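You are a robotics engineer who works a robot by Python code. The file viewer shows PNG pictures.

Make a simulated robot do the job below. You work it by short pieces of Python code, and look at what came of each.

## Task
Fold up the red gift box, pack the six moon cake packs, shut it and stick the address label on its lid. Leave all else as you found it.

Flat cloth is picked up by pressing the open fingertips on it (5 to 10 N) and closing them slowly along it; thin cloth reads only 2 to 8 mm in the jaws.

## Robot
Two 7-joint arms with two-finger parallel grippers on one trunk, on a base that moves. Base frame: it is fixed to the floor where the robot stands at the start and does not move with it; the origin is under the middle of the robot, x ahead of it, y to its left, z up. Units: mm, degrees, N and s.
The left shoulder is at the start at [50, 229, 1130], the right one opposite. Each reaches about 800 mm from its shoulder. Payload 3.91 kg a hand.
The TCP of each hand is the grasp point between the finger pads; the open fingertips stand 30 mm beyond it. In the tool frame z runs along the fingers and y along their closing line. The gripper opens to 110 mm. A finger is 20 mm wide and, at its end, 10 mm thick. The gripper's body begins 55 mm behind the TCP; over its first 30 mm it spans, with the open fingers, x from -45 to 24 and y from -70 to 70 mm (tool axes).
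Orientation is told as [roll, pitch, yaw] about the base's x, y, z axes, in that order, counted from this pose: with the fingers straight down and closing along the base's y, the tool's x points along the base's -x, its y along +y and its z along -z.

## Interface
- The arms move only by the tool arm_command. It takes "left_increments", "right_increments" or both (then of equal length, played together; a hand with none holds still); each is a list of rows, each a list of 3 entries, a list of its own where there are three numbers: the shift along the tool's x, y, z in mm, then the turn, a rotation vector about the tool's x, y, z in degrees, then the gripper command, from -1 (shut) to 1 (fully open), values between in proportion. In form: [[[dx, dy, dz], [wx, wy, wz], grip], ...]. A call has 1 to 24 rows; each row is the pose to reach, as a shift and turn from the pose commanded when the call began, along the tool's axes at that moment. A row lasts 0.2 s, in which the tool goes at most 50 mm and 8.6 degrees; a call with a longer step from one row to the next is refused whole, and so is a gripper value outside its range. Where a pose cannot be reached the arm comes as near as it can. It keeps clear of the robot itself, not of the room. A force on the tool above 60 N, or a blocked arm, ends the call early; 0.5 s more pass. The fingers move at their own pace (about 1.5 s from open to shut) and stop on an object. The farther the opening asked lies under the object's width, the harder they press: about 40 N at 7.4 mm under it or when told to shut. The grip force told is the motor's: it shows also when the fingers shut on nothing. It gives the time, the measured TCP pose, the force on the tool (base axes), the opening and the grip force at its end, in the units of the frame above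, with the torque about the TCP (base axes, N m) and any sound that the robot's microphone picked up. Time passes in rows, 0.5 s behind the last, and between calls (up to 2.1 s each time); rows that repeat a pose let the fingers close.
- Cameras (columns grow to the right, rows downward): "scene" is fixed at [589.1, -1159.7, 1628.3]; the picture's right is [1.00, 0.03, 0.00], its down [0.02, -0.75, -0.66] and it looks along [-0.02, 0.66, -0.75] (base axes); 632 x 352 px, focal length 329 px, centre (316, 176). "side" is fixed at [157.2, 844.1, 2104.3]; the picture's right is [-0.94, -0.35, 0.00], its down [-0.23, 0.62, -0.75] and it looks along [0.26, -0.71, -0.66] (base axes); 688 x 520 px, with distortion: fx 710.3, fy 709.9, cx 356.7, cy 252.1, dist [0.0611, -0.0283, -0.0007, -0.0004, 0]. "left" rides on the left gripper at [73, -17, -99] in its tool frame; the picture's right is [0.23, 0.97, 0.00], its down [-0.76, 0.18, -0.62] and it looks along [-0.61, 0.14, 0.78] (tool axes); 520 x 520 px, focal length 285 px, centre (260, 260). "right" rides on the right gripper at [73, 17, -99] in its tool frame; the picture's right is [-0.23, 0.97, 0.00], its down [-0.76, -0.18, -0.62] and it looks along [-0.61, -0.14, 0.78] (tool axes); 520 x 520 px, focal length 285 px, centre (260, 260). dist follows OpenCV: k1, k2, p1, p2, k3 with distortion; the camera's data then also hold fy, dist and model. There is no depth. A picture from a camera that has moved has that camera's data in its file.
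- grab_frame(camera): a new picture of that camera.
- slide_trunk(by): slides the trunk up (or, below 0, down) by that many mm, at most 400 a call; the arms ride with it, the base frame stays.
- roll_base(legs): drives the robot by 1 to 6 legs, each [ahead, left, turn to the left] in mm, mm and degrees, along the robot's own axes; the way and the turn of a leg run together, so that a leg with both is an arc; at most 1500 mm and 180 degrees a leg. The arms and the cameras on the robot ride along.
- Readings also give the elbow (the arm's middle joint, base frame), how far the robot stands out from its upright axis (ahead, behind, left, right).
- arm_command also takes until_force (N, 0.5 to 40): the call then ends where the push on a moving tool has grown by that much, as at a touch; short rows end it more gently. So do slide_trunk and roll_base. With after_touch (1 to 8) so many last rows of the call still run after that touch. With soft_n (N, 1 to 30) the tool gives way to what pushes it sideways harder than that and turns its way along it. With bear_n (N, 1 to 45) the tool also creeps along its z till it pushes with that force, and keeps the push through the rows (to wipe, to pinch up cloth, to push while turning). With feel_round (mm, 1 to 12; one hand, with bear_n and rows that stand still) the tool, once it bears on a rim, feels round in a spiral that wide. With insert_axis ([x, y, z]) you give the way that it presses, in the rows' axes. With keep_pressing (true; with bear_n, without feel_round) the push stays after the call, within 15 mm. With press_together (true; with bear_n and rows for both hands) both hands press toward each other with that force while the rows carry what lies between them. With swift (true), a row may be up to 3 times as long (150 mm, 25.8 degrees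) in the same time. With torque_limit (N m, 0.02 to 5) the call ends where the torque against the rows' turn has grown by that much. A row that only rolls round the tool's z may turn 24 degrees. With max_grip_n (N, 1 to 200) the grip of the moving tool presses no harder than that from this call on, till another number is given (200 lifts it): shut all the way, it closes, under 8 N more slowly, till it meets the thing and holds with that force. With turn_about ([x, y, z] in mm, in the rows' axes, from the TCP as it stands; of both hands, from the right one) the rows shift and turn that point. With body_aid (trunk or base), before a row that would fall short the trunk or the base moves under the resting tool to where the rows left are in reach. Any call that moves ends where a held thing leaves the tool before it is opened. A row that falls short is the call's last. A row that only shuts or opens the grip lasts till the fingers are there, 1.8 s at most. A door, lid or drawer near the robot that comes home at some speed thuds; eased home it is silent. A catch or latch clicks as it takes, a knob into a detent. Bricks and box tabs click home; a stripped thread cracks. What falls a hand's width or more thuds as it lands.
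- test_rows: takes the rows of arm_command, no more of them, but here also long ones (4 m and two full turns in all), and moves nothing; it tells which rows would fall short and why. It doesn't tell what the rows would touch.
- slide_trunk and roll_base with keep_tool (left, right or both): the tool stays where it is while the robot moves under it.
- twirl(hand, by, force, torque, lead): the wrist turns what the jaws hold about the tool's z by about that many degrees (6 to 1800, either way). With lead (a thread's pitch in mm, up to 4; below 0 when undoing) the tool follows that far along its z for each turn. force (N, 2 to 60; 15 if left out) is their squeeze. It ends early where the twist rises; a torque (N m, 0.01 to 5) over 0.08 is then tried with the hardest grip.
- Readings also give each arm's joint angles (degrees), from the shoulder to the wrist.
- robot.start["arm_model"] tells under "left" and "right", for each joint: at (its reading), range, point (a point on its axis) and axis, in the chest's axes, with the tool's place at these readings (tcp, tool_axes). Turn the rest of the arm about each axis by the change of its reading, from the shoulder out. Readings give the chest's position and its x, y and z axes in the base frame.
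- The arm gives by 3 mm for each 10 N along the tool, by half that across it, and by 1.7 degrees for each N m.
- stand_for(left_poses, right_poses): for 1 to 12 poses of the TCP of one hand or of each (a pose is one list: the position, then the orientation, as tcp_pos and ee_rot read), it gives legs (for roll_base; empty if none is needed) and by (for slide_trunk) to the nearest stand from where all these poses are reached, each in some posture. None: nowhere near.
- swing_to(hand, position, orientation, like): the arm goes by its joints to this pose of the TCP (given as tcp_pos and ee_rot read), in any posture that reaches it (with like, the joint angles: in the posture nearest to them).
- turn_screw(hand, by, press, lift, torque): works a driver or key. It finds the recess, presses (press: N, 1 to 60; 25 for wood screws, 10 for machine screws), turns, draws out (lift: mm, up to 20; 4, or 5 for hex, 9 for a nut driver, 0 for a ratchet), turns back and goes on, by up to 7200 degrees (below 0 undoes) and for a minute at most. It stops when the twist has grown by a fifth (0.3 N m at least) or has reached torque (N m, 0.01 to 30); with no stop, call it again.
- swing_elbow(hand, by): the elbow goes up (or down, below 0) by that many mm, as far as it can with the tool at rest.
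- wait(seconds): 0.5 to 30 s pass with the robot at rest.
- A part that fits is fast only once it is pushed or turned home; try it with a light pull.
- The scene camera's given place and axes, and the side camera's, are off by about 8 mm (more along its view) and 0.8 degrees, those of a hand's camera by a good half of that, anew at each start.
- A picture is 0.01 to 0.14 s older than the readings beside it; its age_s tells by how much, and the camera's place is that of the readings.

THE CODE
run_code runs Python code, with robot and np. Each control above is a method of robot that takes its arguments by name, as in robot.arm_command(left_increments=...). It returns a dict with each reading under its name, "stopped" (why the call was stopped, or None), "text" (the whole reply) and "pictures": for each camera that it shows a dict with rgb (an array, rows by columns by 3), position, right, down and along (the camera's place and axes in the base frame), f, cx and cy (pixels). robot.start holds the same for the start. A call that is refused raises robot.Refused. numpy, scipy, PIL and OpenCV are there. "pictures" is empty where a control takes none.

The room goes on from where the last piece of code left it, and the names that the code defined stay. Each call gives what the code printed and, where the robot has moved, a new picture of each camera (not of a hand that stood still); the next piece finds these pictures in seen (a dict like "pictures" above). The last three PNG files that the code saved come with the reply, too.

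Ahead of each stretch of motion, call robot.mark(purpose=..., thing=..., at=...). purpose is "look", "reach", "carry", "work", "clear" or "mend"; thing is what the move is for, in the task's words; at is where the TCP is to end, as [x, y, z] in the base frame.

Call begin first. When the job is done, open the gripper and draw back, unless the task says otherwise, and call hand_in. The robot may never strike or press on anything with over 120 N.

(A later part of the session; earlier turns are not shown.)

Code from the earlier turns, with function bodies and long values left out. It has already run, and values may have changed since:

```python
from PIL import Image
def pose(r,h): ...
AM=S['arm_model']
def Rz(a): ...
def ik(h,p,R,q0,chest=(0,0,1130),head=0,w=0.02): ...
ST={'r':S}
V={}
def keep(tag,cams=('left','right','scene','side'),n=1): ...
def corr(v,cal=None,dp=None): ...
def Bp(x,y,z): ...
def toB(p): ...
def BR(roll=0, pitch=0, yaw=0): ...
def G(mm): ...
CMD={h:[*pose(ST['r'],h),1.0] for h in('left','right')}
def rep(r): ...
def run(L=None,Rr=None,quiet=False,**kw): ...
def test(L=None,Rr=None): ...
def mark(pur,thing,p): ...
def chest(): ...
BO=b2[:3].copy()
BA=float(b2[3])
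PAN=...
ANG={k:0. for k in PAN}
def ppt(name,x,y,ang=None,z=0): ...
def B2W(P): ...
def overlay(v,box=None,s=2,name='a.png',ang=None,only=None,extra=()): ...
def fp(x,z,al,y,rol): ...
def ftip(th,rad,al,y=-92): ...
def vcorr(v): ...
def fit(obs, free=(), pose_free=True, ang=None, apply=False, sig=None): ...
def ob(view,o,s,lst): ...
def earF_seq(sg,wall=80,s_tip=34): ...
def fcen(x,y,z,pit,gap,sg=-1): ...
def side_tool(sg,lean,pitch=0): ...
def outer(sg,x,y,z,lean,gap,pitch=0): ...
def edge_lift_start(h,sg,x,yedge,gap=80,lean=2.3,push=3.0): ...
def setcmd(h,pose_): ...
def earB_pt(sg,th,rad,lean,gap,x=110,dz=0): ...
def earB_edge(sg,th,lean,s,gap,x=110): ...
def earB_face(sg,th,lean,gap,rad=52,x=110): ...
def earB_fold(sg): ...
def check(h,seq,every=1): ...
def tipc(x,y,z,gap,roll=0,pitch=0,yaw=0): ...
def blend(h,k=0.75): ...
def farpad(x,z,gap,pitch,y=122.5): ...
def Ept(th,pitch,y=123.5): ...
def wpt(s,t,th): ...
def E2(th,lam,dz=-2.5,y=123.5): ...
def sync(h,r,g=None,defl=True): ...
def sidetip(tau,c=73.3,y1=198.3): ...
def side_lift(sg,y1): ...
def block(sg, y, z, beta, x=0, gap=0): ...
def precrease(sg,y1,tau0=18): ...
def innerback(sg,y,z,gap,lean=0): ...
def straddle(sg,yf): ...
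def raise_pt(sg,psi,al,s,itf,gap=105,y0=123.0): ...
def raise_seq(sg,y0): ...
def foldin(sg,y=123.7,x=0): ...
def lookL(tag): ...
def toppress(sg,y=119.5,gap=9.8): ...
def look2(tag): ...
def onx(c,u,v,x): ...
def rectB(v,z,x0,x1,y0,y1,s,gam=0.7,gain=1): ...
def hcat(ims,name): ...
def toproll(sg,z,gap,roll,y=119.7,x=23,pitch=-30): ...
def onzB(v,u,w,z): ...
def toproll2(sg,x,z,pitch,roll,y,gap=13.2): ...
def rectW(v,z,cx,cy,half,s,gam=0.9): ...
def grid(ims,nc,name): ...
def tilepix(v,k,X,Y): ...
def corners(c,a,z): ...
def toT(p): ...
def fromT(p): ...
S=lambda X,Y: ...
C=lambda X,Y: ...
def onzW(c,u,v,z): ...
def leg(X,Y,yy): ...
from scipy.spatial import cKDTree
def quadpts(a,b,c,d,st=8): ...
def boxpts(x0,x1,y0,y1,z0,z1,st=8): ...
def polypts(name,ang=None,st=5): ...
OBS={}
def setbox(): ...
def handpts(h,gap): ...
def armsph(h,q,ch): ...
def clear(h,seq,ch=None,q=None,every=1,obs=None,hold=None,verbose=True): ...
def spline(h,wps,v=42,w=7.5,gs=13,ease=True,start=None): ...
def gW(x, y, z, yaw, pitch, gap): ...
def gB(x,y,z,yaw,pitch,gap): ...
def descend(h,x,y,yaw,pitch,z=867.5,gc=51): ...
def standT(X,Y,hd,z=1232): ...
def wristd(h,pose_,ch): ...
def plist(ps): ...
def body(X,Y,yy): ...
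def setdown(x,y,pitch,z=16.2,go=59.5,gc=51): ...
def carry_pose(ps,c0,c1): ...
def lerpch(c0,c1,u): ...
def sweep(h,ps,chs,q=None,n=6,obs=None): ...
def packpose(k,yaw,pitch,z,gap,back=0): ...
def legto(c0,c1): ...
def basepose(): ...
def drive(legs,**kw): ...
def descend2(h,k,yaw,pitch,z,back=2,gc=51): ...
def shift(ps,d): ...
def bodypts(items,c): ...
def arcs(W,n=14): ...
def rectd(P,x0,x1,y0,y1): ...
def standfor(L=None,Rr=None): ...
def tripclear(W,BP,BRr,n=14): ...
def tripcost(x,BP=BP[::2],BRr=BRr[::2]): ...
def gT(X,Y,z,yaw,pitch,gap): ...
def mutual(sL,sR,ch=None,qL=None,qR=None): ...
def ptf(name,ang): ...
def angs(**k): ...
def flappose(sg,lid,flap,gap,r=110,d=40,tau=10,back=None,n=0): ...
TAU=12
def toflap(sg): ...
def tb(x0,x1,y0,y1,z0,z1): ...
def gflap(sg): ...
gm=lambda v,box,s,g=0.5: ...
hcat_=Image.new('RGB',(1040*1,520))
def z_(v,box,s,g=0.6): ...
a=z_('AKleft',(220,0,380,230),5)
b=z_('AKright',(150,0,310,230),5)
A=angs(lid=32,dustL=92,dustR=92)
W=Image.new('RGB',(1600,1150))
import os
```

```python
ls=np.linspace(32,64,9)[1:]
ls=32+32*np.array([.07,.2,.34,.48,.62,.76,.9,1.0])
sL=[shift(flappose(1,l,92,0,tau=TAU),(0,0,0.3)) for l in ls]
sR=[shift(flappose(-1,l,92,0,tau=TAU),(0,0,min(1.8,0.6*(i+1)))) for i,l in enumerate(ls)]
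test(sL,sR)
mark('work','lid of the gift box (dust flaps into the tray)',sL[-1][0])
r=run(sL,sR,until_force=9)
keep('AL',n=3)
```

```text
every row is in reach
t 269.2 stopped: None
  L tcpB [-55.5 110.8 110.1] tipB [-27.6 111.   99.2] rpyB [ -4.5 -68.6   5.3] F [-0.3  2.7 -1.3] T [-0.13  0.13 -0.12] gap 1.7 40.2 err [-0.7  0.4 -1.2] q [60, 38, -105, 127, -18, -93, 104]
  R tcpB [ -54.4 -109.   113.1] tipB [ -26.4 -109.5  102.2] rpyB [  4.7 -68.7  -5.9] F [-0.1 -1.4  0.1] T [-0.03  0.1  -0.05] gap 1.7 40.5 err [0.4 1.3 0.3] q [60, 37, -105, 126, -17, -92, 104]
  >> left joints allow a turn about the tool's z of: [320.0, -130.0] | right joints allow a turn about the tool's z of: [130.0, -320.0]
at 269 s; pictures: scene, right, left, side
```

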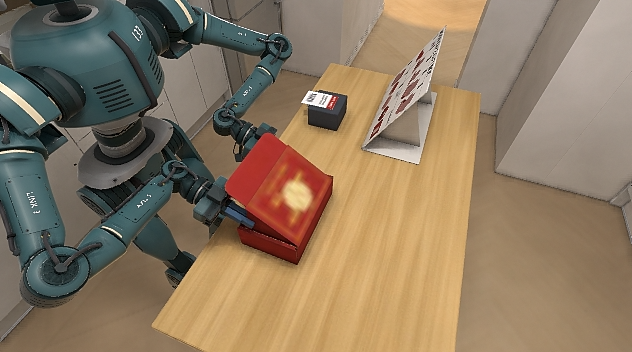

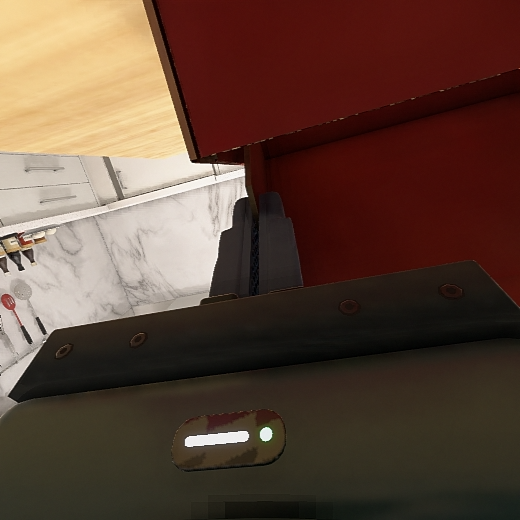

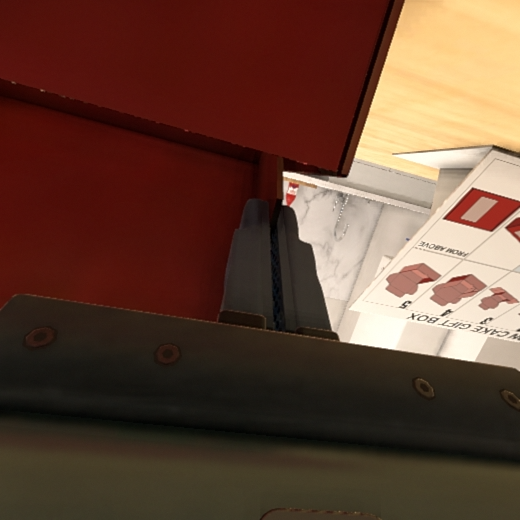

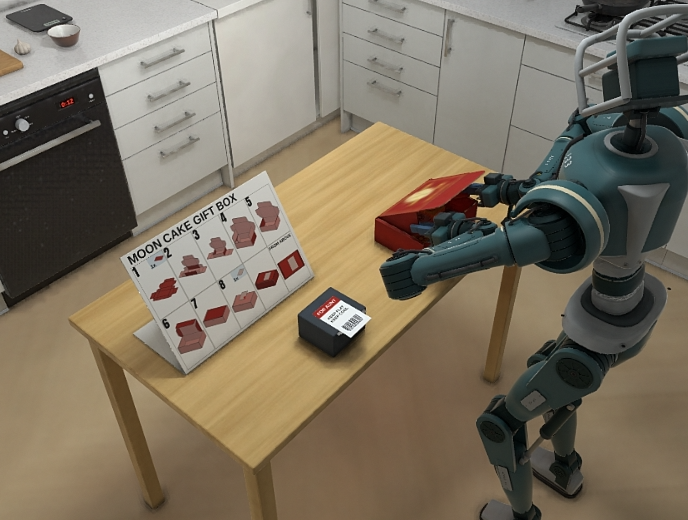

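```python
ANG.update(lid=64,dustL=92,dustR=92); setbox()
keep('AL',n=6)
overlay('ALscene',(190,110,370,290),5,'a.png',ANG,['lid','tuck','dustR','outR','back','front'])
overlay('ALside',(350,150,530,280),6,'b.png',ANG,['lid','tuck','dustL','outL','back','front'])
overlay('ALleft',(0,0,520,330),2,'c1.png',ANG,['lid','dustL','outL','front'])
overlay('ALright',(0,0,520,330),2,'c2.png',ANG,['lid','dustR','outR','front'])
grid([Image.open('c1.png'),Image.open('c2.png')],1,'c.png'); os.remove('c1.png'); os.remove('c2.png')
print(chest())
```

```text
{'chest': [32.5, -472.3, 1232.1], 'head': -20.6}
at 269 s; pictures: a.png, b.png, c.png
```

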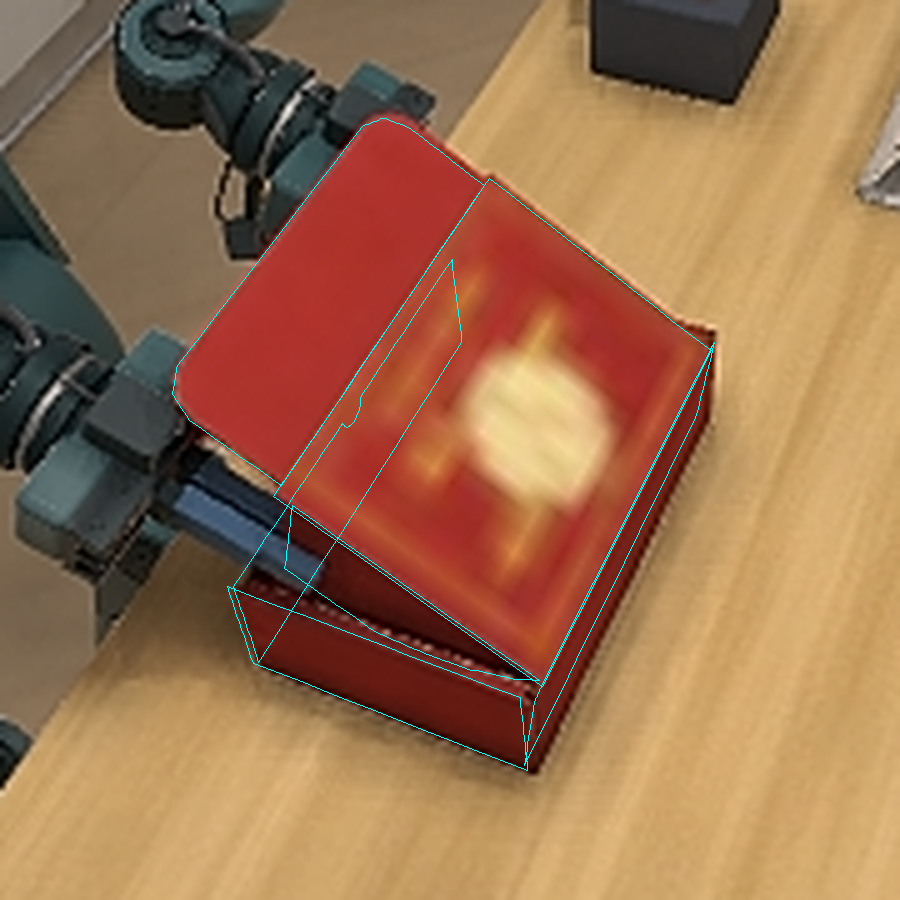

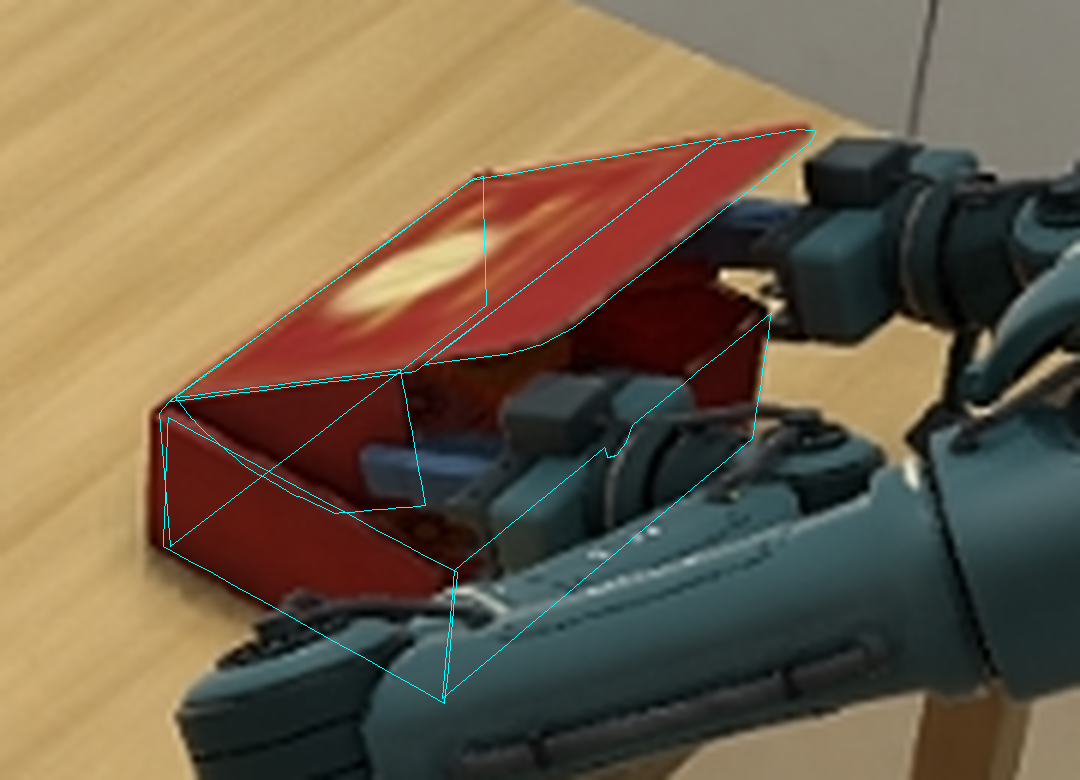

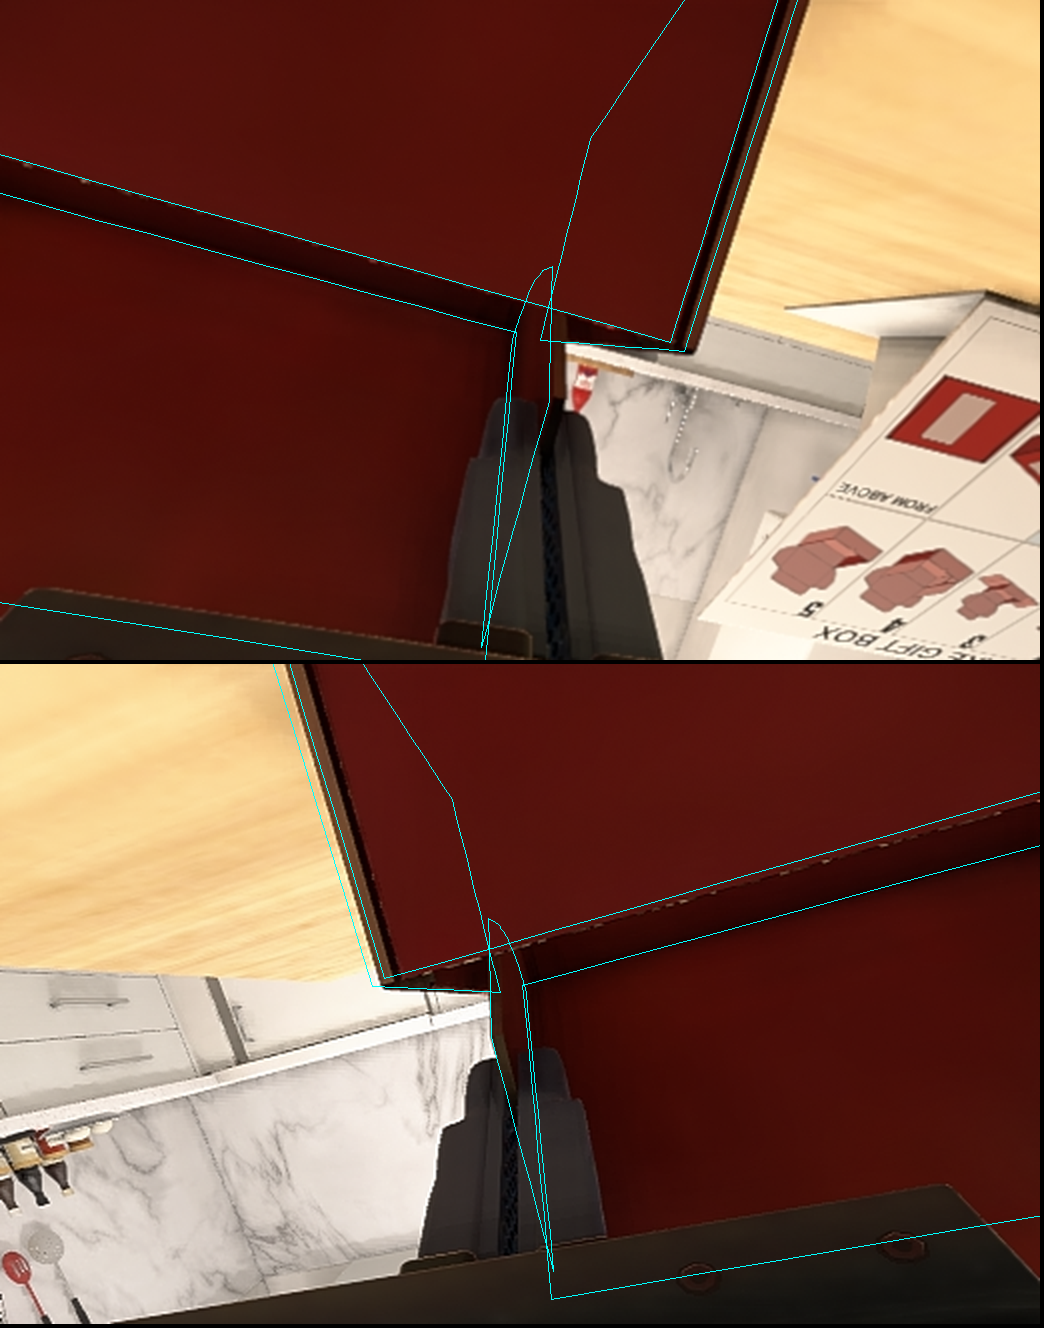

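```python
def touchpose(nm,a,xl,y,R,gap,n=0,mode='edge'):
    # fingertips (20 wide) on the outer face of a panel; xl: blank x of the tip face's middle when it lies flat (rolling about the nearer edge)
    Rp,t=ptf(nm,a); Rp=Rz(BA)@Rp; nout=-Rp[:,2]; e=Rp[:,0]
    hw=gap/2+8
    C=[R@[sx*10,sy*hw,0] for sx in(1,-1) for sy in(1,-1)]
    k=int(np.argmin([c@nout for c in C])); c=C[k]
    side=np.sign((R[:,0]*(1 if k<2 else -1))@e)
    P=Bp(*(ptf(nm,a)[0]@np.array([xl+(10*side if mode=='roll' else 0),y,-2.2-n])+t))
    ce=c-Rp[:,1]*(c@Rp[:,1])
    tip=P-ce
    return (tip-R[:,2]*30,R,G(gap) if gap else -1.)
def lidR(lid,n=0,r=75,y=-35,pitch=-5,roll=15,yaw=0):
    return touchpose('lid',angs(lid=lid),153.5+r,y,BR(roll=roll,pitch=pitch,yaw=yaw),0,n)
print(toB(np.array(chest()['chest'])), AM['right']['range'])
for pitch,roll,yaw in[(0,0,0),(-5,15,0),(-5,-15,0),(-10,15,0),(-10,20,20),(0,20,20),(0,25,30)]:
    ps=lidR(64,pitch=pitch,roll=roll,yaw=yaw); ps2=lidR(97,pitch=pitch,roll=roll,yaw=yaw)
    print(pitch,roll,yaw,'tip',toB(ps[0]+ps[1][:,2]*30).round(0),'wrist',toB(ps[0]-ps[1][:,2]*190).round(0),'cam',toB(ps[0]+ps[1]@[73,17,-99]).round(0),ik('right',ps[0],ps[1],[60,37,-85,100,60,-70,60],**chest())[:2],ik('right',ps2[0],ps2[1],[60,37,-85,100,60,-70,60],**chest())[:2])
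```

```text
[-488.12758353   -0.89246979  379.1       ] [[-66.0, 170.0], [-23.0, 147.0], [-147.0, 147.0], [2.0, 144.0], [-164.0, 164.0], [-115.0, 115.0], [-172.0, 172.0]]
0 0 0 tip [ 35. -35. 116.] wrist [ 35. -35. 336.] cam [-38. -18. 245.] (array([ 78.,  13., -79.,  73.,  76., -94.,  58.]), 0.0) (array([ 74.,  14., -81.,  75.,  73., -91.,  60.]), 0.0)
-5 15 0 tip [ 35. -35. 119.] wrist [ 16. -92. 330.] cam [-49. -52. 241.] (array([ 73.,  23., -74.,  85.,  77., -82.,  57.]), 0.0) (array([ 69.,  24., -77.,  86.,  74., -78.,  58.]), 0.0)
-5 -15 0 tip [ 35. -35. 119.] wrist [ 16.  22. 330.] cam [-49.  15. 232.] (array([  80.,    5.,  -85.,   70.,   68., -102.,   64.]), 0.0) (array([ 76.,   6., -87.,  72.,  66., -99.,  66.]), 0.0)
-10 15 0 tip [ 34. -35. 119.] wrist [ -3. -92. 329.] cam [-60. -52. 234.] (array([ 73.,  25., -75.,  90.,  73., -79.,  60.]), 0.0) (array([ 69.,  26., -78.,  91.,  69., -75.,  61.]), 0.0)
-10 20 20 tip [ 31. -35. 120.] wrist [  -5. -110.  324.] cam [-63. -88. 224.] (array([ 72.,  28., -75.,  92.,  76., -74.,  38.]), 0.0) (array([ 68.,  29., -78.,  93.,  72., -70.,  40.]), 0.0)
0 20 20 tip [ 32. -35. 119.] wrist [  32. -110.  326.] cam [-43. -88. 237.] (array([ 72.,  24., -72.,  81.,  84., -81.,  33.]), 0.0) (array([ 68.,  25., -74.,  83.,  81., -77.,  34.]), 0.0)
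0 25 30 tip [ 30. -35. 121.] wrist [  30. -128.  320.] cam [ -42. -109.  228.] (array([ 70.,  26., -70.,  83.,  86., -78.,  21.]), 0.0) (array([ 66.,  27., -73.,  85.,  84., -74.,  21.]), 0.0)
at 269 s; pictures: none, as the robot has not moved
```

```python
OBS['lidtop']=cKDTree(BO+np.vstack([polypts(k,st=3) for k in('lid','tuck')])@Rz(BA).T)
def tB(x,y,z,gap,roll=0,pitch=0,yaw=0):
    ps=tipc(x,y,z,gap,roll,pitch,yaw); return (ps[0],ps[1],ps[2] if gap else -1.)
KR=dict(pitch=-5,roll=12)
c=CMD['right']; zax=c[1][:,2]
w0=(c[0],c[1],G(10)); w1=(c[0]-zax*14,c[1],G(14)); w2=(c[0]-zax*38,c[1],G(14))
wR=[w1,w2,tB(-72,-140,140,12,roll=10,pitch=-58,yaw=-3),tB(-52,-150,190,8,roll=16,pitch=-40),tB(-5,-105,190,0,roll=15,pitch=-18),tB(28,-50,152,0,**KR),lidR(64,n=7,**KR)]
sR=[w0,w0,w0]+spline('right',wR,v=38,w=7,start=w0)
print(len(sR)); b=clear('right',sR,obs=['lid','lidtop','walls'])
mutual([CMD['left']],sR)
qR=b[2][-1]
```

```text
17
0 [ -27. -111.  102.] 10 [  60.   37. -105.  126.  -17.  -92.  104.] 0.0 {'lid': 2, 'lidtop': 2, 'walls': 19}
1 [ -27. -111.  102.] 10 [  60.   37. -105.  126.  -17.  -92.  104.] 0.0 {'lid': 2, 'lidtop': 2, 'walls': 19}
2 [ -27. -111.  102.] 10 [  60.   37. -105.  126.  -17.  -92.  104.] 0.0 {'lid': 2, 'lidtop': 2, 'walls': 19}
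3 [ -46. -110.  109.] 14 [  60.   37. -106.  130.  -18.  -96.  103.] 0.0 {'lid': 7, 'lidtop': 20}
4 [ -69. -118.  124.] 14 [  61.   41. -106.  137.  -17.  -97.  102.] 0.0 {'lid': 25}
5 [ -72. -131.  131.] 13 [  64.   49. -105.  142.  -11.  -87.  102.] 0.0 {}
6 [ -72. -141.  141.] 12 [  69.   56. -103.  144.   -0.  -77.  100.] 0.1 {}
7 [ -66. -147.  162.] 11 [  79.   61. -102.  144.   17.  -68.   96.] 2.8 {}
8 [ -58. -151.  183.] 9 [ 86.  63. -98. 142.  36. -63.  87.] 0.0 {}
9 [ -50. -149.  190.] 7 [ 90.  62. -96. 137.  51. -62.  80.] 0.0 {}
10 [ -38. -139.  191.] 5 [ 92.  57. -94. 131.  62. -63.  75.] 0.0 {}
11 [ -23. -124.  191.] 2 [ 93.  51. -93. 122.  72. -66.  72.] 0.0 {}
12 [  -7. -107.  190.] 0 [ 93.  45. -92. 113.  81. -69.  68.] 0.0 {}
13 [  7. -87. 183.] 0 [ 93.  37. -91. 103.  87. -72.  64.] 0.0 {}
14 [ 20. -63. 165.] 0 [ 91.  30. -92.  92.  91. -75.  62.] 0.0 {}
15 [ 34. -42. 140.] 0 [ 89.  24. -93.  85.  91. -74.  60.] 0.0 {'lid': 18, 'lidtop': 18}
16 [ 39. -35. 124.] 0 [ 87.  22. -94.  83.  90. -72.  60.] 0.0 {'lid': 8, 'lidtop': 8}
right min {'lid': (2, 0), 'lid_arm': (47, 0), 'lidtop': (2, 0), 'lidtop_arm': (47, 0), 'walls': (19, 2), 'table': (54, 2)} ikerr 2.8
mutual [78, 78, 78, 77, 90, 113, 131, 146, 163, 171, 171, 169, 167, 157, 145, 127, 113]
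at 269 s; pictures: none, as the robot has not moved
```

```python
w0=(c[0],c[1],G(13)); w2=(c[0]-zax*34,c[1],G(13))
wR=[w2,tB(-54,-146,127,13,roll=12,pitch=-58,yaw=-3),tB(-32,-160,160,8,roll=18,pitch=-42),tB(0,-122,176,0,roll=17,pitch=-20),tB(28,-58,154,0,roll=13,pitch=-7),lidR(64,n=8,**KR)]
sR=[w0]+spline('right',wR,v=34,w=7,start=w0)
dense=spline('right',wR,v=8,w=2,start=w0)
print(len(sR)); b=clear('right',dense,obs=['lid','lidtop','walls'],every=3)
test(None,sR)
```

```text
15
0 [ -31. -110.  103.] 13 [  60.   37. -105.  127.  -18.  -93.  104.] 0.0 {'lid': 5, 'lidtop': 5, 'walls': 20}
3 [ -54. -110.  111.] 13 [  59.   37. -106.  131.  -19.  -98.  103.] 0.0 {'lid': 9}
6 [ -60. -121.  120.] 13 [  61.   43. -105.  136.  -16.  -92.  103.] 0.0 {'lid': 14}
9 [ -57. -133.  122.] 13 [  64.   50. -105.  138.  -11.  -81.  103.] 0.0 {'lid': 15}
12 [ -54. -145.  126.] 13 [  68.   57. -104.  140.   -4.  -70.  101.] 0.0 {'lid': 22}
15 [ -49. -154.  137.] 12 [  74.   62. -103.  139.    9.  -61.   96.] 0.0 {}
18 [ -40. -160.  150.] 10 [  81.   65. -102.  137.   25.  -54.   88.] 0.0 {}
21 [ -31. -160.  161.] 8 [  88.   64. -102.  134.   42.  -53.   80.] 0.0 {}
24 [ -24. -153.  167.] 5 [  92.   61. -101.  129.   55.  -54.   74.] 0.0 {}
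27 [ -16. -144.  172.] 3 [  94.   56. -100.  124.   66.  -56.   70.] 0.0 {}
30 [  -6. -131.  176.] 1 [ 95.  51. -99. 118.  76. -59.  67.] 0.0 {}
33 [   5. -114.  175.] 0 [ 96.  45. -98. 110.  84. -63.  64.] 0.0 {}
36 [ 13. -94. 170.] 0 [ 96.  39. -98. 103.  89. -66.  62.] 0.0 {}
39 [ 21. -74. 162.] 0 [ 95.  33. -98.  96.  92. -68.  62.] 0.0 {}
42 [ 29. -55. 152.] 0 [ 94.  28. -98.  90.  94. -69.  61.] 0.0 {}
45 [ 36. -41. 135.] 0 [ 92.  24. -98.  85.  94. -69.  60.] 0.0 {'lid': 16, 'lidtop': 16}
47 [ 39. -35. 125.] 0 [ 91.  22. -99.  83.  94. -69.  59.] 0.0 {'lid': 9, 'lidtop': 9}
right min {'lid': (5, 0), 'lid_arm': (49, 0), 'lidtop': (5, 0), 'lidtop_arm': (49, 0), 'walls': (20, 0), 'table': (55, 0)} ikerr 0
every row is in reach
at 269 s; pictures: scene, side
```

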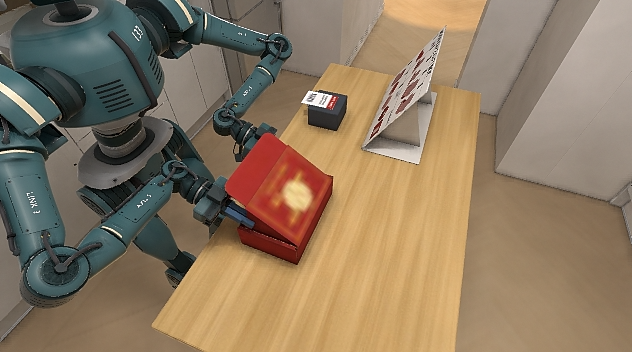

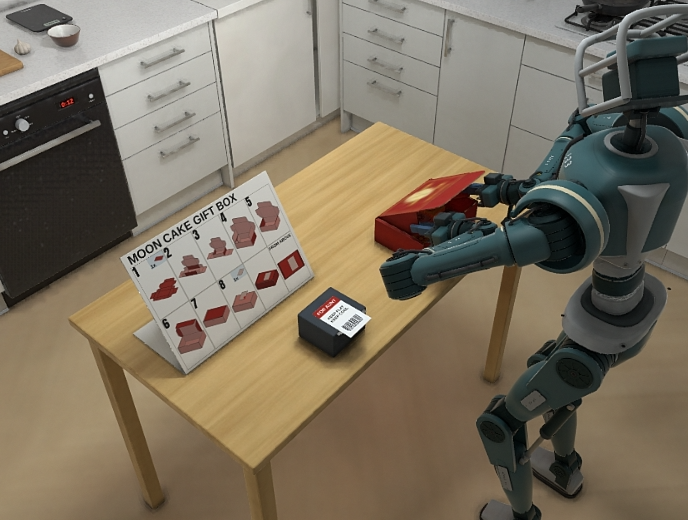

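```python
w2=(c[0]-zax*39,c[1],G(13))
wR=[w2,tB(-60,-146,128,13,roll=12,pitch=-57,yaw=-3),tB(-34,-160,160,8,roll=18,pitch=-42),tB(0,-122,176,0,roll=17,pitch=-20),tB(28,-58,154,0,roll=13,pitch=-7),lidR(64,n=8,**KR)]
sR=[w0]+spline('right',wR,v=32,w=7,start=w0)
test(None,sR)
mark('reach','lid of the gift box (steady it from above)',lidR(64,**KR)[0])
r=run(None,sR)
keep('AM',n=3)
```

```text
every row is in reach
t 272.9 stopped: None
  L tcpB [-54.9 110.2 110.7] tipB [-26.9 110.4  99.7] rpyB [ -4.1 -68.5   4.9] F [-0.9  0.7 -1.5] T [ 0.01  0.22 -0.12] gap 1.7 40.0 err [-0.  -0.2 -0.6] q [60, 38, -105, 127, -17, -93, 104]
  R tcpB [ 36.8 -40.2 153.1] tipB [ 39.4 -33.8 123.9] rpyB [12.3 -5.  -0.1] F [1.  0.2 0.1] T [0.02 0.05 0.  ] gap 0.1 30.8 err [ 0.3  1.  -1. ] q [90, 22, -97, 83, 93, -70, 59]
  >> right joints allow a turn about the tool's z of: [110.0, -230.0]
at 273 s; pictures: scene, right, side
```

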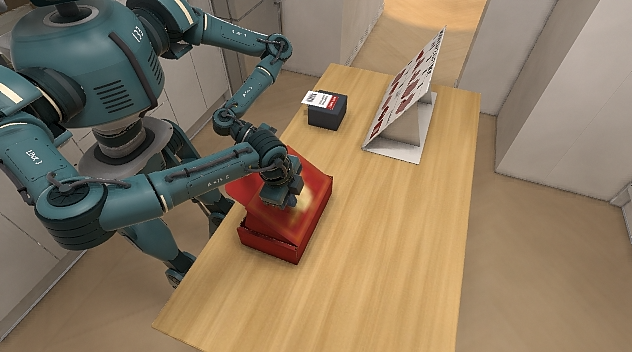

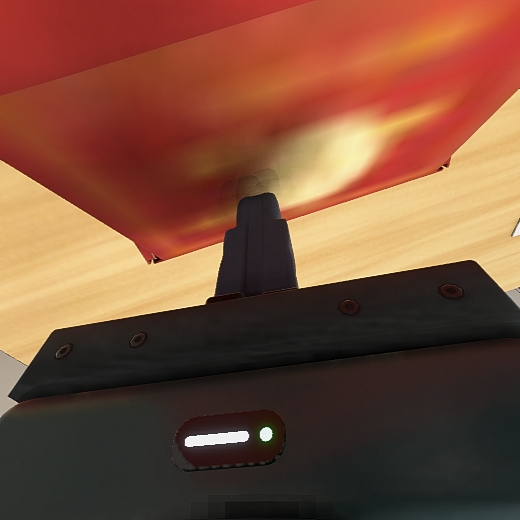

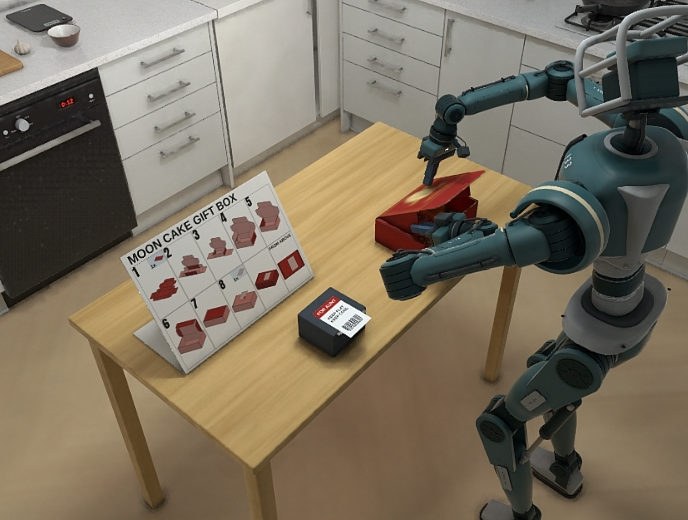

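```python
overlay('AMright',(0,0,520,330),2,'a.png',ANG,['lid','tuck','back'])
def tuckL(lid,th,n=0,sf=50,y=30,p=40,gap=80,roll=0):
    return touchpose('tuck',angs(lid=lid,tuck=th),308+sf,y,BR(pitch=-p,roll=roll),gap,n,mode='roll')
def tuckL2(lid,th,n=0,sf=50,y=30,p=40,gap=80):
    # continuous rolling: contact edge is the near one before the face lies flat, the far one after
    return tuckL(lid,th,n,sf,y,p,gap)
c=CMD['left']; zax=c[1][:,2]
w0=(c[0],c[1],G(13)); w2=(c[0]-zax*39,c[1],G(13))
P0=30;P1=45
wL=[w2,tB(-64,148,128,14,roll=-12,pitch=-58,yaw=3),tB(-62,172,175,30,roll=-14,pitch=-44),tB(-72,140,218,55,roll=-8,pitch=-33),tB(-78,70,214,80,roll=-2,pitch=-P0),tuckL(64,0,n=7,sf=52,p=P0)]
sL=[w0]+spline('left',wL,v=32,w=7,start=w0)
dense=spline('left',wL,v=8,w=2,start=w0)
print(len(sL)); b=clear('left',dense,obs=['lid','lidtop','walls','disp'],every=3)
mutual(dense[::3],[lidR(64,**KR)])
ths=np.linspace(0,105,15)
arc=[tuckL(64,t,sf=52-3*t/105,p=P0+(P1-P0)*t/105) for t in ths]
b2=clear('left',arc,q=b[2][-1],obs=['walls','disp'])
mutual(arc,[lidR(64,**KR)],qL=b[2][-1])
test(sL+arc)
```

```text
14
0 [-31. 110. 102.] 13 [  60.   37. -105.  127.  -18.  -94.  104.] 0.0 {'lid': 4, 'lidtop': 4, 'walls': 19}
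3 [-54. 107. 109.] 13 [  59.   37. -107.  131.  -19.  -98.  103.] 0.0 {'lid': 7}
6 [-65. 119. 119.] 13 [  61.   41. -107.  136.  -19.  -96.  103.] 0.0 {'lid': 19}
9 [-65. 131. 121.] 13 [  63.   49. -107.  139.  -15.  -86.  104.] 0.0 {'lid': 21}
12 [-64. 142. 125.] 14 [  67.   56. -107.  141.   -9.  -75.  103.] 0.0 {}
15 [-63. 156. 136.] 16 [  73.   62. -105.  143.    3.  -67.   99.] 0.0 {}
18 [-62. 167. 154.] 22 [  79.   67. -102.  144.   19.  -62.   91.] 0.0 {}
21 [-62. 172. 175.] 30 [ 86.  68. -99. 143.  37. -62.  84.] 0.0 {}
24 [-65. 165. 196.] 39 [ 92.  65. -96. 142.  50. -67.  81.] 0.0 {}
27 [-69. 152. 213.] 48 [ 96.  59. -93. 140.  60. -74.  83.] 0.0 {}
30 [-73. 131. 218.] 60 [ 98.  51. -92. 138.  64. -80.  88.] 0.0 {}
33 [-75. 109. 217.] 70 [ 98.  44. -92. 135.  65. -84.  92.] 0.0 {'lid': 24, 'lidtop': 24}
36 [-77.  86. 215.] 78 [ 98.  37. -92. 133.  66. -88.  96.] 0.0 {'lid': 21, 'lidtop': 21}
39 [-79.  63. 213.] 80 [ 98.  31. -92. 130.  67. -90.  99.] 0.0 {'lid': 18, 'lidtop': 18}
42 [-80.  41. 207.] 80 [ 98.  25. -93. 127.  66. -92. 102.] 0.0 {'lid': 12, 'lidtop': 12}
44 [-81.  30. 204.] 80 [ 98.  22. -94. 125.  66. -92. 104.] 0.0 {'lid': 8, 'lidtop': 8}
left min {'lid': (4, 2), 'lid_arm': (47, 0), 'lidtop': (4, 0), 'lidtop_arm': (47, 0), 'walls': (19, 0), 'table': (54, 0)} ikerr 0
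mutual [108, 113, 123, 133, 143, 151, 157, 153, 141, 125, 105, 87, 61, 38, 21]
0 [-85.  30. 198.] 80 [ 97.  22. -95. 126.  65. -92. 105.] 0.0 {}
1 [-89.  30. 191.] 80 [ 97.  21. -96. 127.  63. -92. 107.] 0.0 {}
2 [-92.  30. 183.] 80 [ 96.  21. -97. 128.  61. -92. 109.] 0.0 {}
3 [-94.  30. 176.] 80 [ 96.  20. -99. 129.  58. -93. 110.] 0.0 {}
4 [-95.  30. 168.] 80 [  95.   20. -100.  130.   56.  -93.  112.] 0.0 {}
5 [-95.  30. 160.] 80 [  94.   20. -102.  130.   53.  -93.  113.] 0.0 {}
6 [-94.  30. 152.] 80 [  93.   19. -103.  130.   51.  -93.  114.] 0.0 {}
7 [-92.  30. 145.] 80 [  92.   19. -105.  130.   48.  -93.  115.] 0.0 {}
8 [-89.  30. 138.] 80 [  92.   18. -106.  129.   46.  -93.  115.] 0.0 {}
9 [-85.  30. 131.] 80 [  91.   18. -108.  129.   43.  -92.  116.] 0.0 {}
10 [-80.  30. 126.] 80 [  91.   18. -109.  128.   41.  -92.  116.] 0.0 {}
11 [-76.  30. 122.] 80 [  90.   18. -110.  127.   39.  -92.  117.] 0.0 {}
12 [-72.  30. 119.] 80 [  90.   18. -111.  127.   37.  -92.  117.] 0.0 {}
13 [-67.  30. 116.] 80 [  89.   17. -112.  126.   36.  -92.  117.] 0.0 {}
14 [-63.  30. 114.] 80 [  89.   17. -113.  126.   34.  -91.  117.] 0.0 {}
left min {'walls': (35, 14)} ikerr 0
mutual [17, 24, 31, 37, 43, 45, 45, 45, 44, 42, 39, 38, 36, 34, 32]
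every row is in reach
at 273 s; pictures: scene, side, a.png
```

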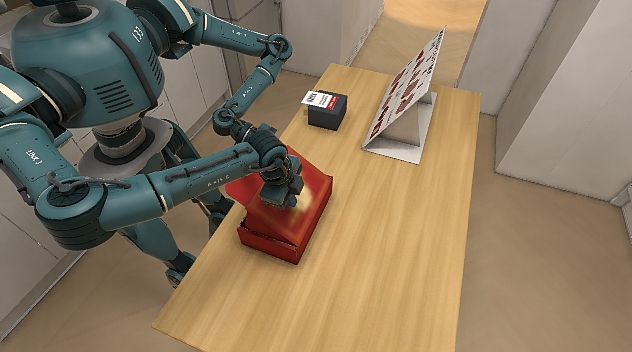

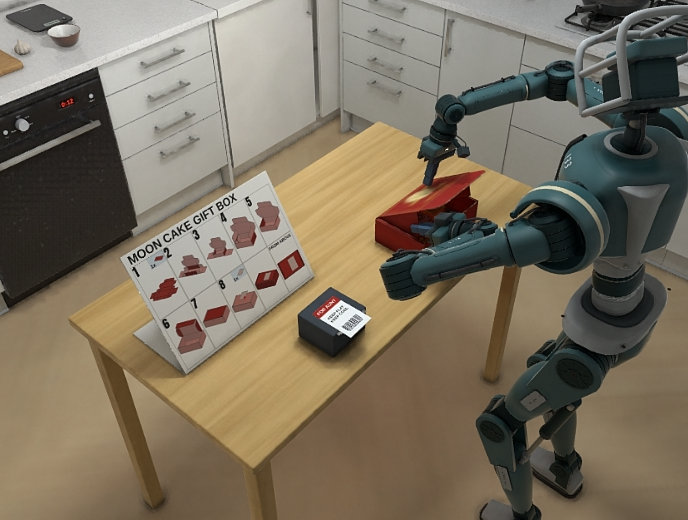

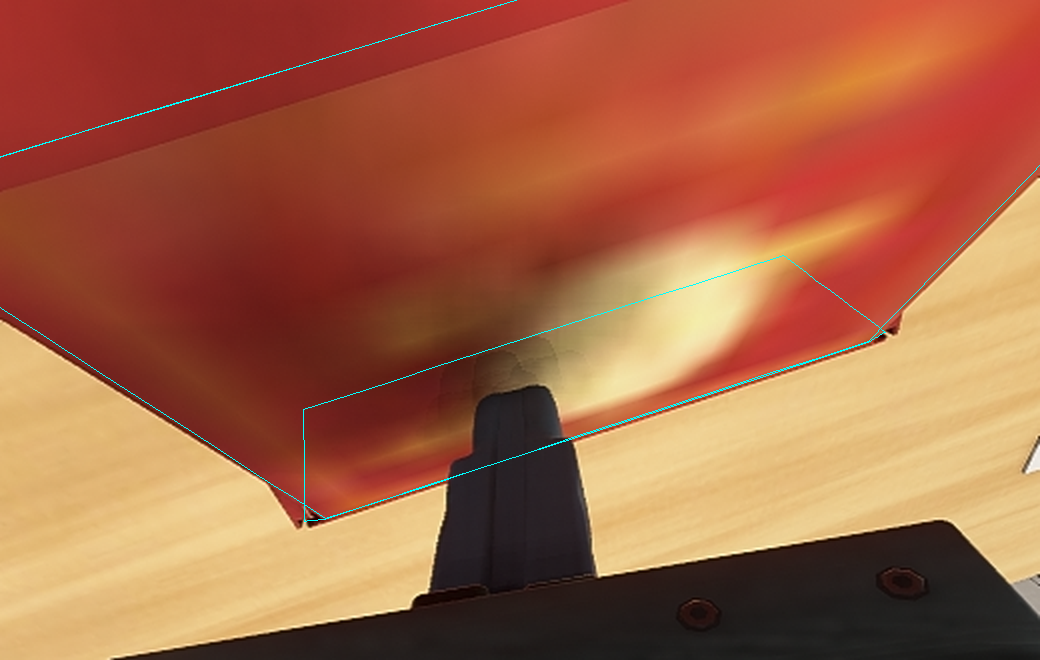

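```python
s=[lidR(64,n=n,**KR) for n in(5,2.5,1,0,-1,-2,-3,-4)]
mark('reach','lid of the gift box (steady it from above)',lidR(64,**KR)[0])
r=run(None,s,until_force=1.5)
keep('AN',n=3)
p,R=pose(r,'right'); print('vs model',(Rz(-BA)@(p-lidR(64,**KR)[0])).round(1))
print('cmdL-meas',(Rz(-BA)@(CMD['left'][0]-pose(r,'left')[0])).round(1))
```

```text
t 274.5 stopped: stopped in row 5 (right hand): the force on the tool changed by as much as was asked; the commanded pose now lies on the row's line, as far along as the tool got
  L tcpB [-54.7 110.3 110.9] tipB [-26.8 110.5  99.8] rpyB [ -3.8 -68.3   4.5] F [-0.6  0.6  0.4] T [ 0.06  0.03 -0.04] gap 1.7 40.1 err [ 0.1 -0.1 -0.4] q [60, 38, -105, 127, -17, -92, 104]
  R tcpB [ 32.5 -40.  148.5] tipB [ 35.1 -33.6 119.3] rpyB [12.3 -5.1 -0.1] F [0.6 0.2 0.8] T [ 0.01 -0.01  0.01] gap 0.1 30.8 err [0. 0. 0.] q [90, 22, -99, 84, 92, -68, 60]
  >> right joints allow a turn about the tool's z of: [110.0, -230.0] | stopped in row 5 (right hand): the force on the tool changed by as much as was asked; the commanded pose now lies on the row's line, as far along as the tool got
vs model [0.3 1.2 1.1]
cmdL-meas [-0.1  0.1  0.4]
at 274 s; pictures: scene, right, side
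```

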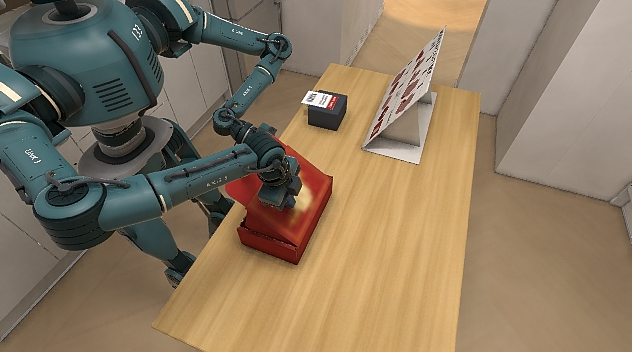

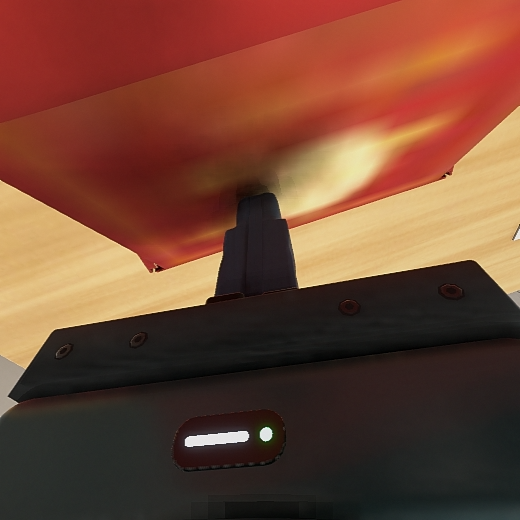

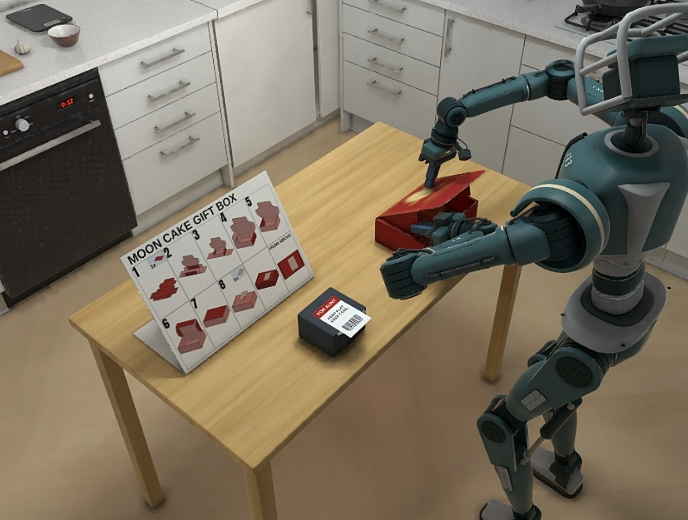

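```python
c=CMD['left']; zax=c[1][:,2]
w0=(c[0],c[1],G(13)); w2=(c[0]-zax*39,c[1],G(13))
P0=35;P1=45; KT=dict(y=35,gap=90)
wL=[w2,tB(-62,150,128,14,roll=-12,pitch=-58,yaw=3),tB(-56,174,175,30,roll=-14,pitch=-44),tB(-68,145,219,55,roll=-8,pitch=-35),tB(-77,78,217,84,roll=-2,pitch=-P0),tuckL(64,0,n=9,sf=50,p=P0,**KT)]
sL=[w0]+spline('left',wL,v=30,w=7,start=w0)
dense=spline('left',wL,v=8,w=2,start=w0)
b=clear('left',dense,obs=['lid','walls','disp'],verbose=False); print(b[0],b[1])
mutual(dense[::3],[CMD['right']])
t=test(sL)
assert 'every row' in t['text']
mark('reach','tuck flap of the lid',sL[-1][0])
r=run(sL)
keep('AO',n=4)
```

```text
{'lid': (4, 2), 'lid_arm': (51, 0), 'walls': (19, 0), 'walls_arm': (94, 0), 'disp': (167, 15), 'disp_arm': (112, 4), 'table': (54, 0), 'table_arm': (117, 0)} 0
mutual [108, 113, 123, 133, 143, 151, 156, 152, 141, 126, 106, 88, 64, 40, 21]
every row is in reach
t 278.3 stopped: None
  L tcpB [-95.6  34.4 228.6] tipB [-78.7  34.5 203.8] rpyB [  0.2 -34.2   0.1] F [0.7 0.5 0.3] T [-0.02 -0.02  0.  ] gap 89.5 0.0 err [ 0.6 -0.6 -0.8] q [97, 23, -95, 128, 61, -94, 106]
  R tcpB [ 32.4 -40.  148.7] tipB [ 35.  -33.7 119.5] rpyB [12.3 -5.1 -0.1] F [-0.1 -0.   0.8] T [ 0.01 -0.01  0.02] gap 0.1 30.7 err [-0.1 -0.   0.2] q [90, 22, -98, 84, 92, -68, 60]
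  >> left joints allow a turn about the tool's z of: [300.0, -80.0]
at 278 s; pictures: scene, left, side
```

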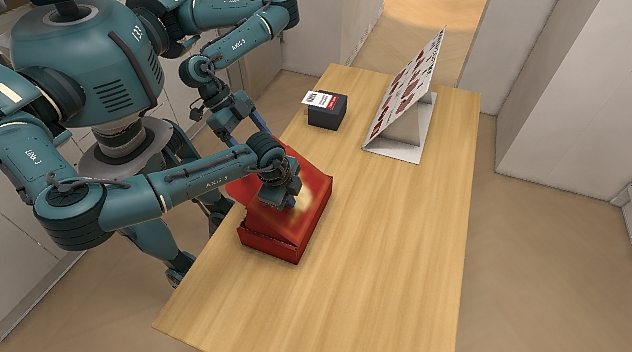

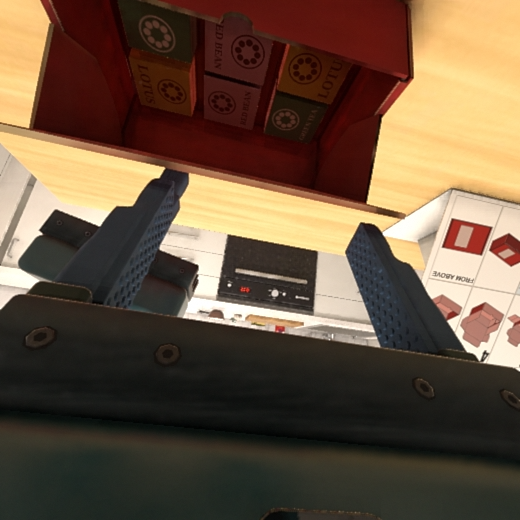

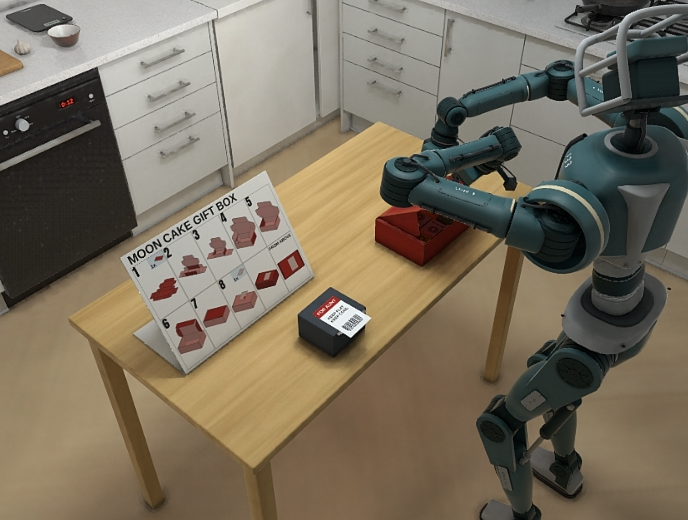

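```python
keep('AO',n=8)
overlay('AOleft',(0,0,520,300),3,'a.png',ANG,['lid','tuck','front','stripL','stripR','back'])
z_('AOleft',(0,0,520,300),3,0.55).save('b.png')
overlay('AOright',(0,0,520,330),2,'c.png',ANG,['lid','tuck','back'])
print(toB(corr(V['AOleft'])['position']))
```

```text
[-202.80961208   17.00770875  264.12540712]
at 278 s; pictures: a.png, b.png, c.png
```

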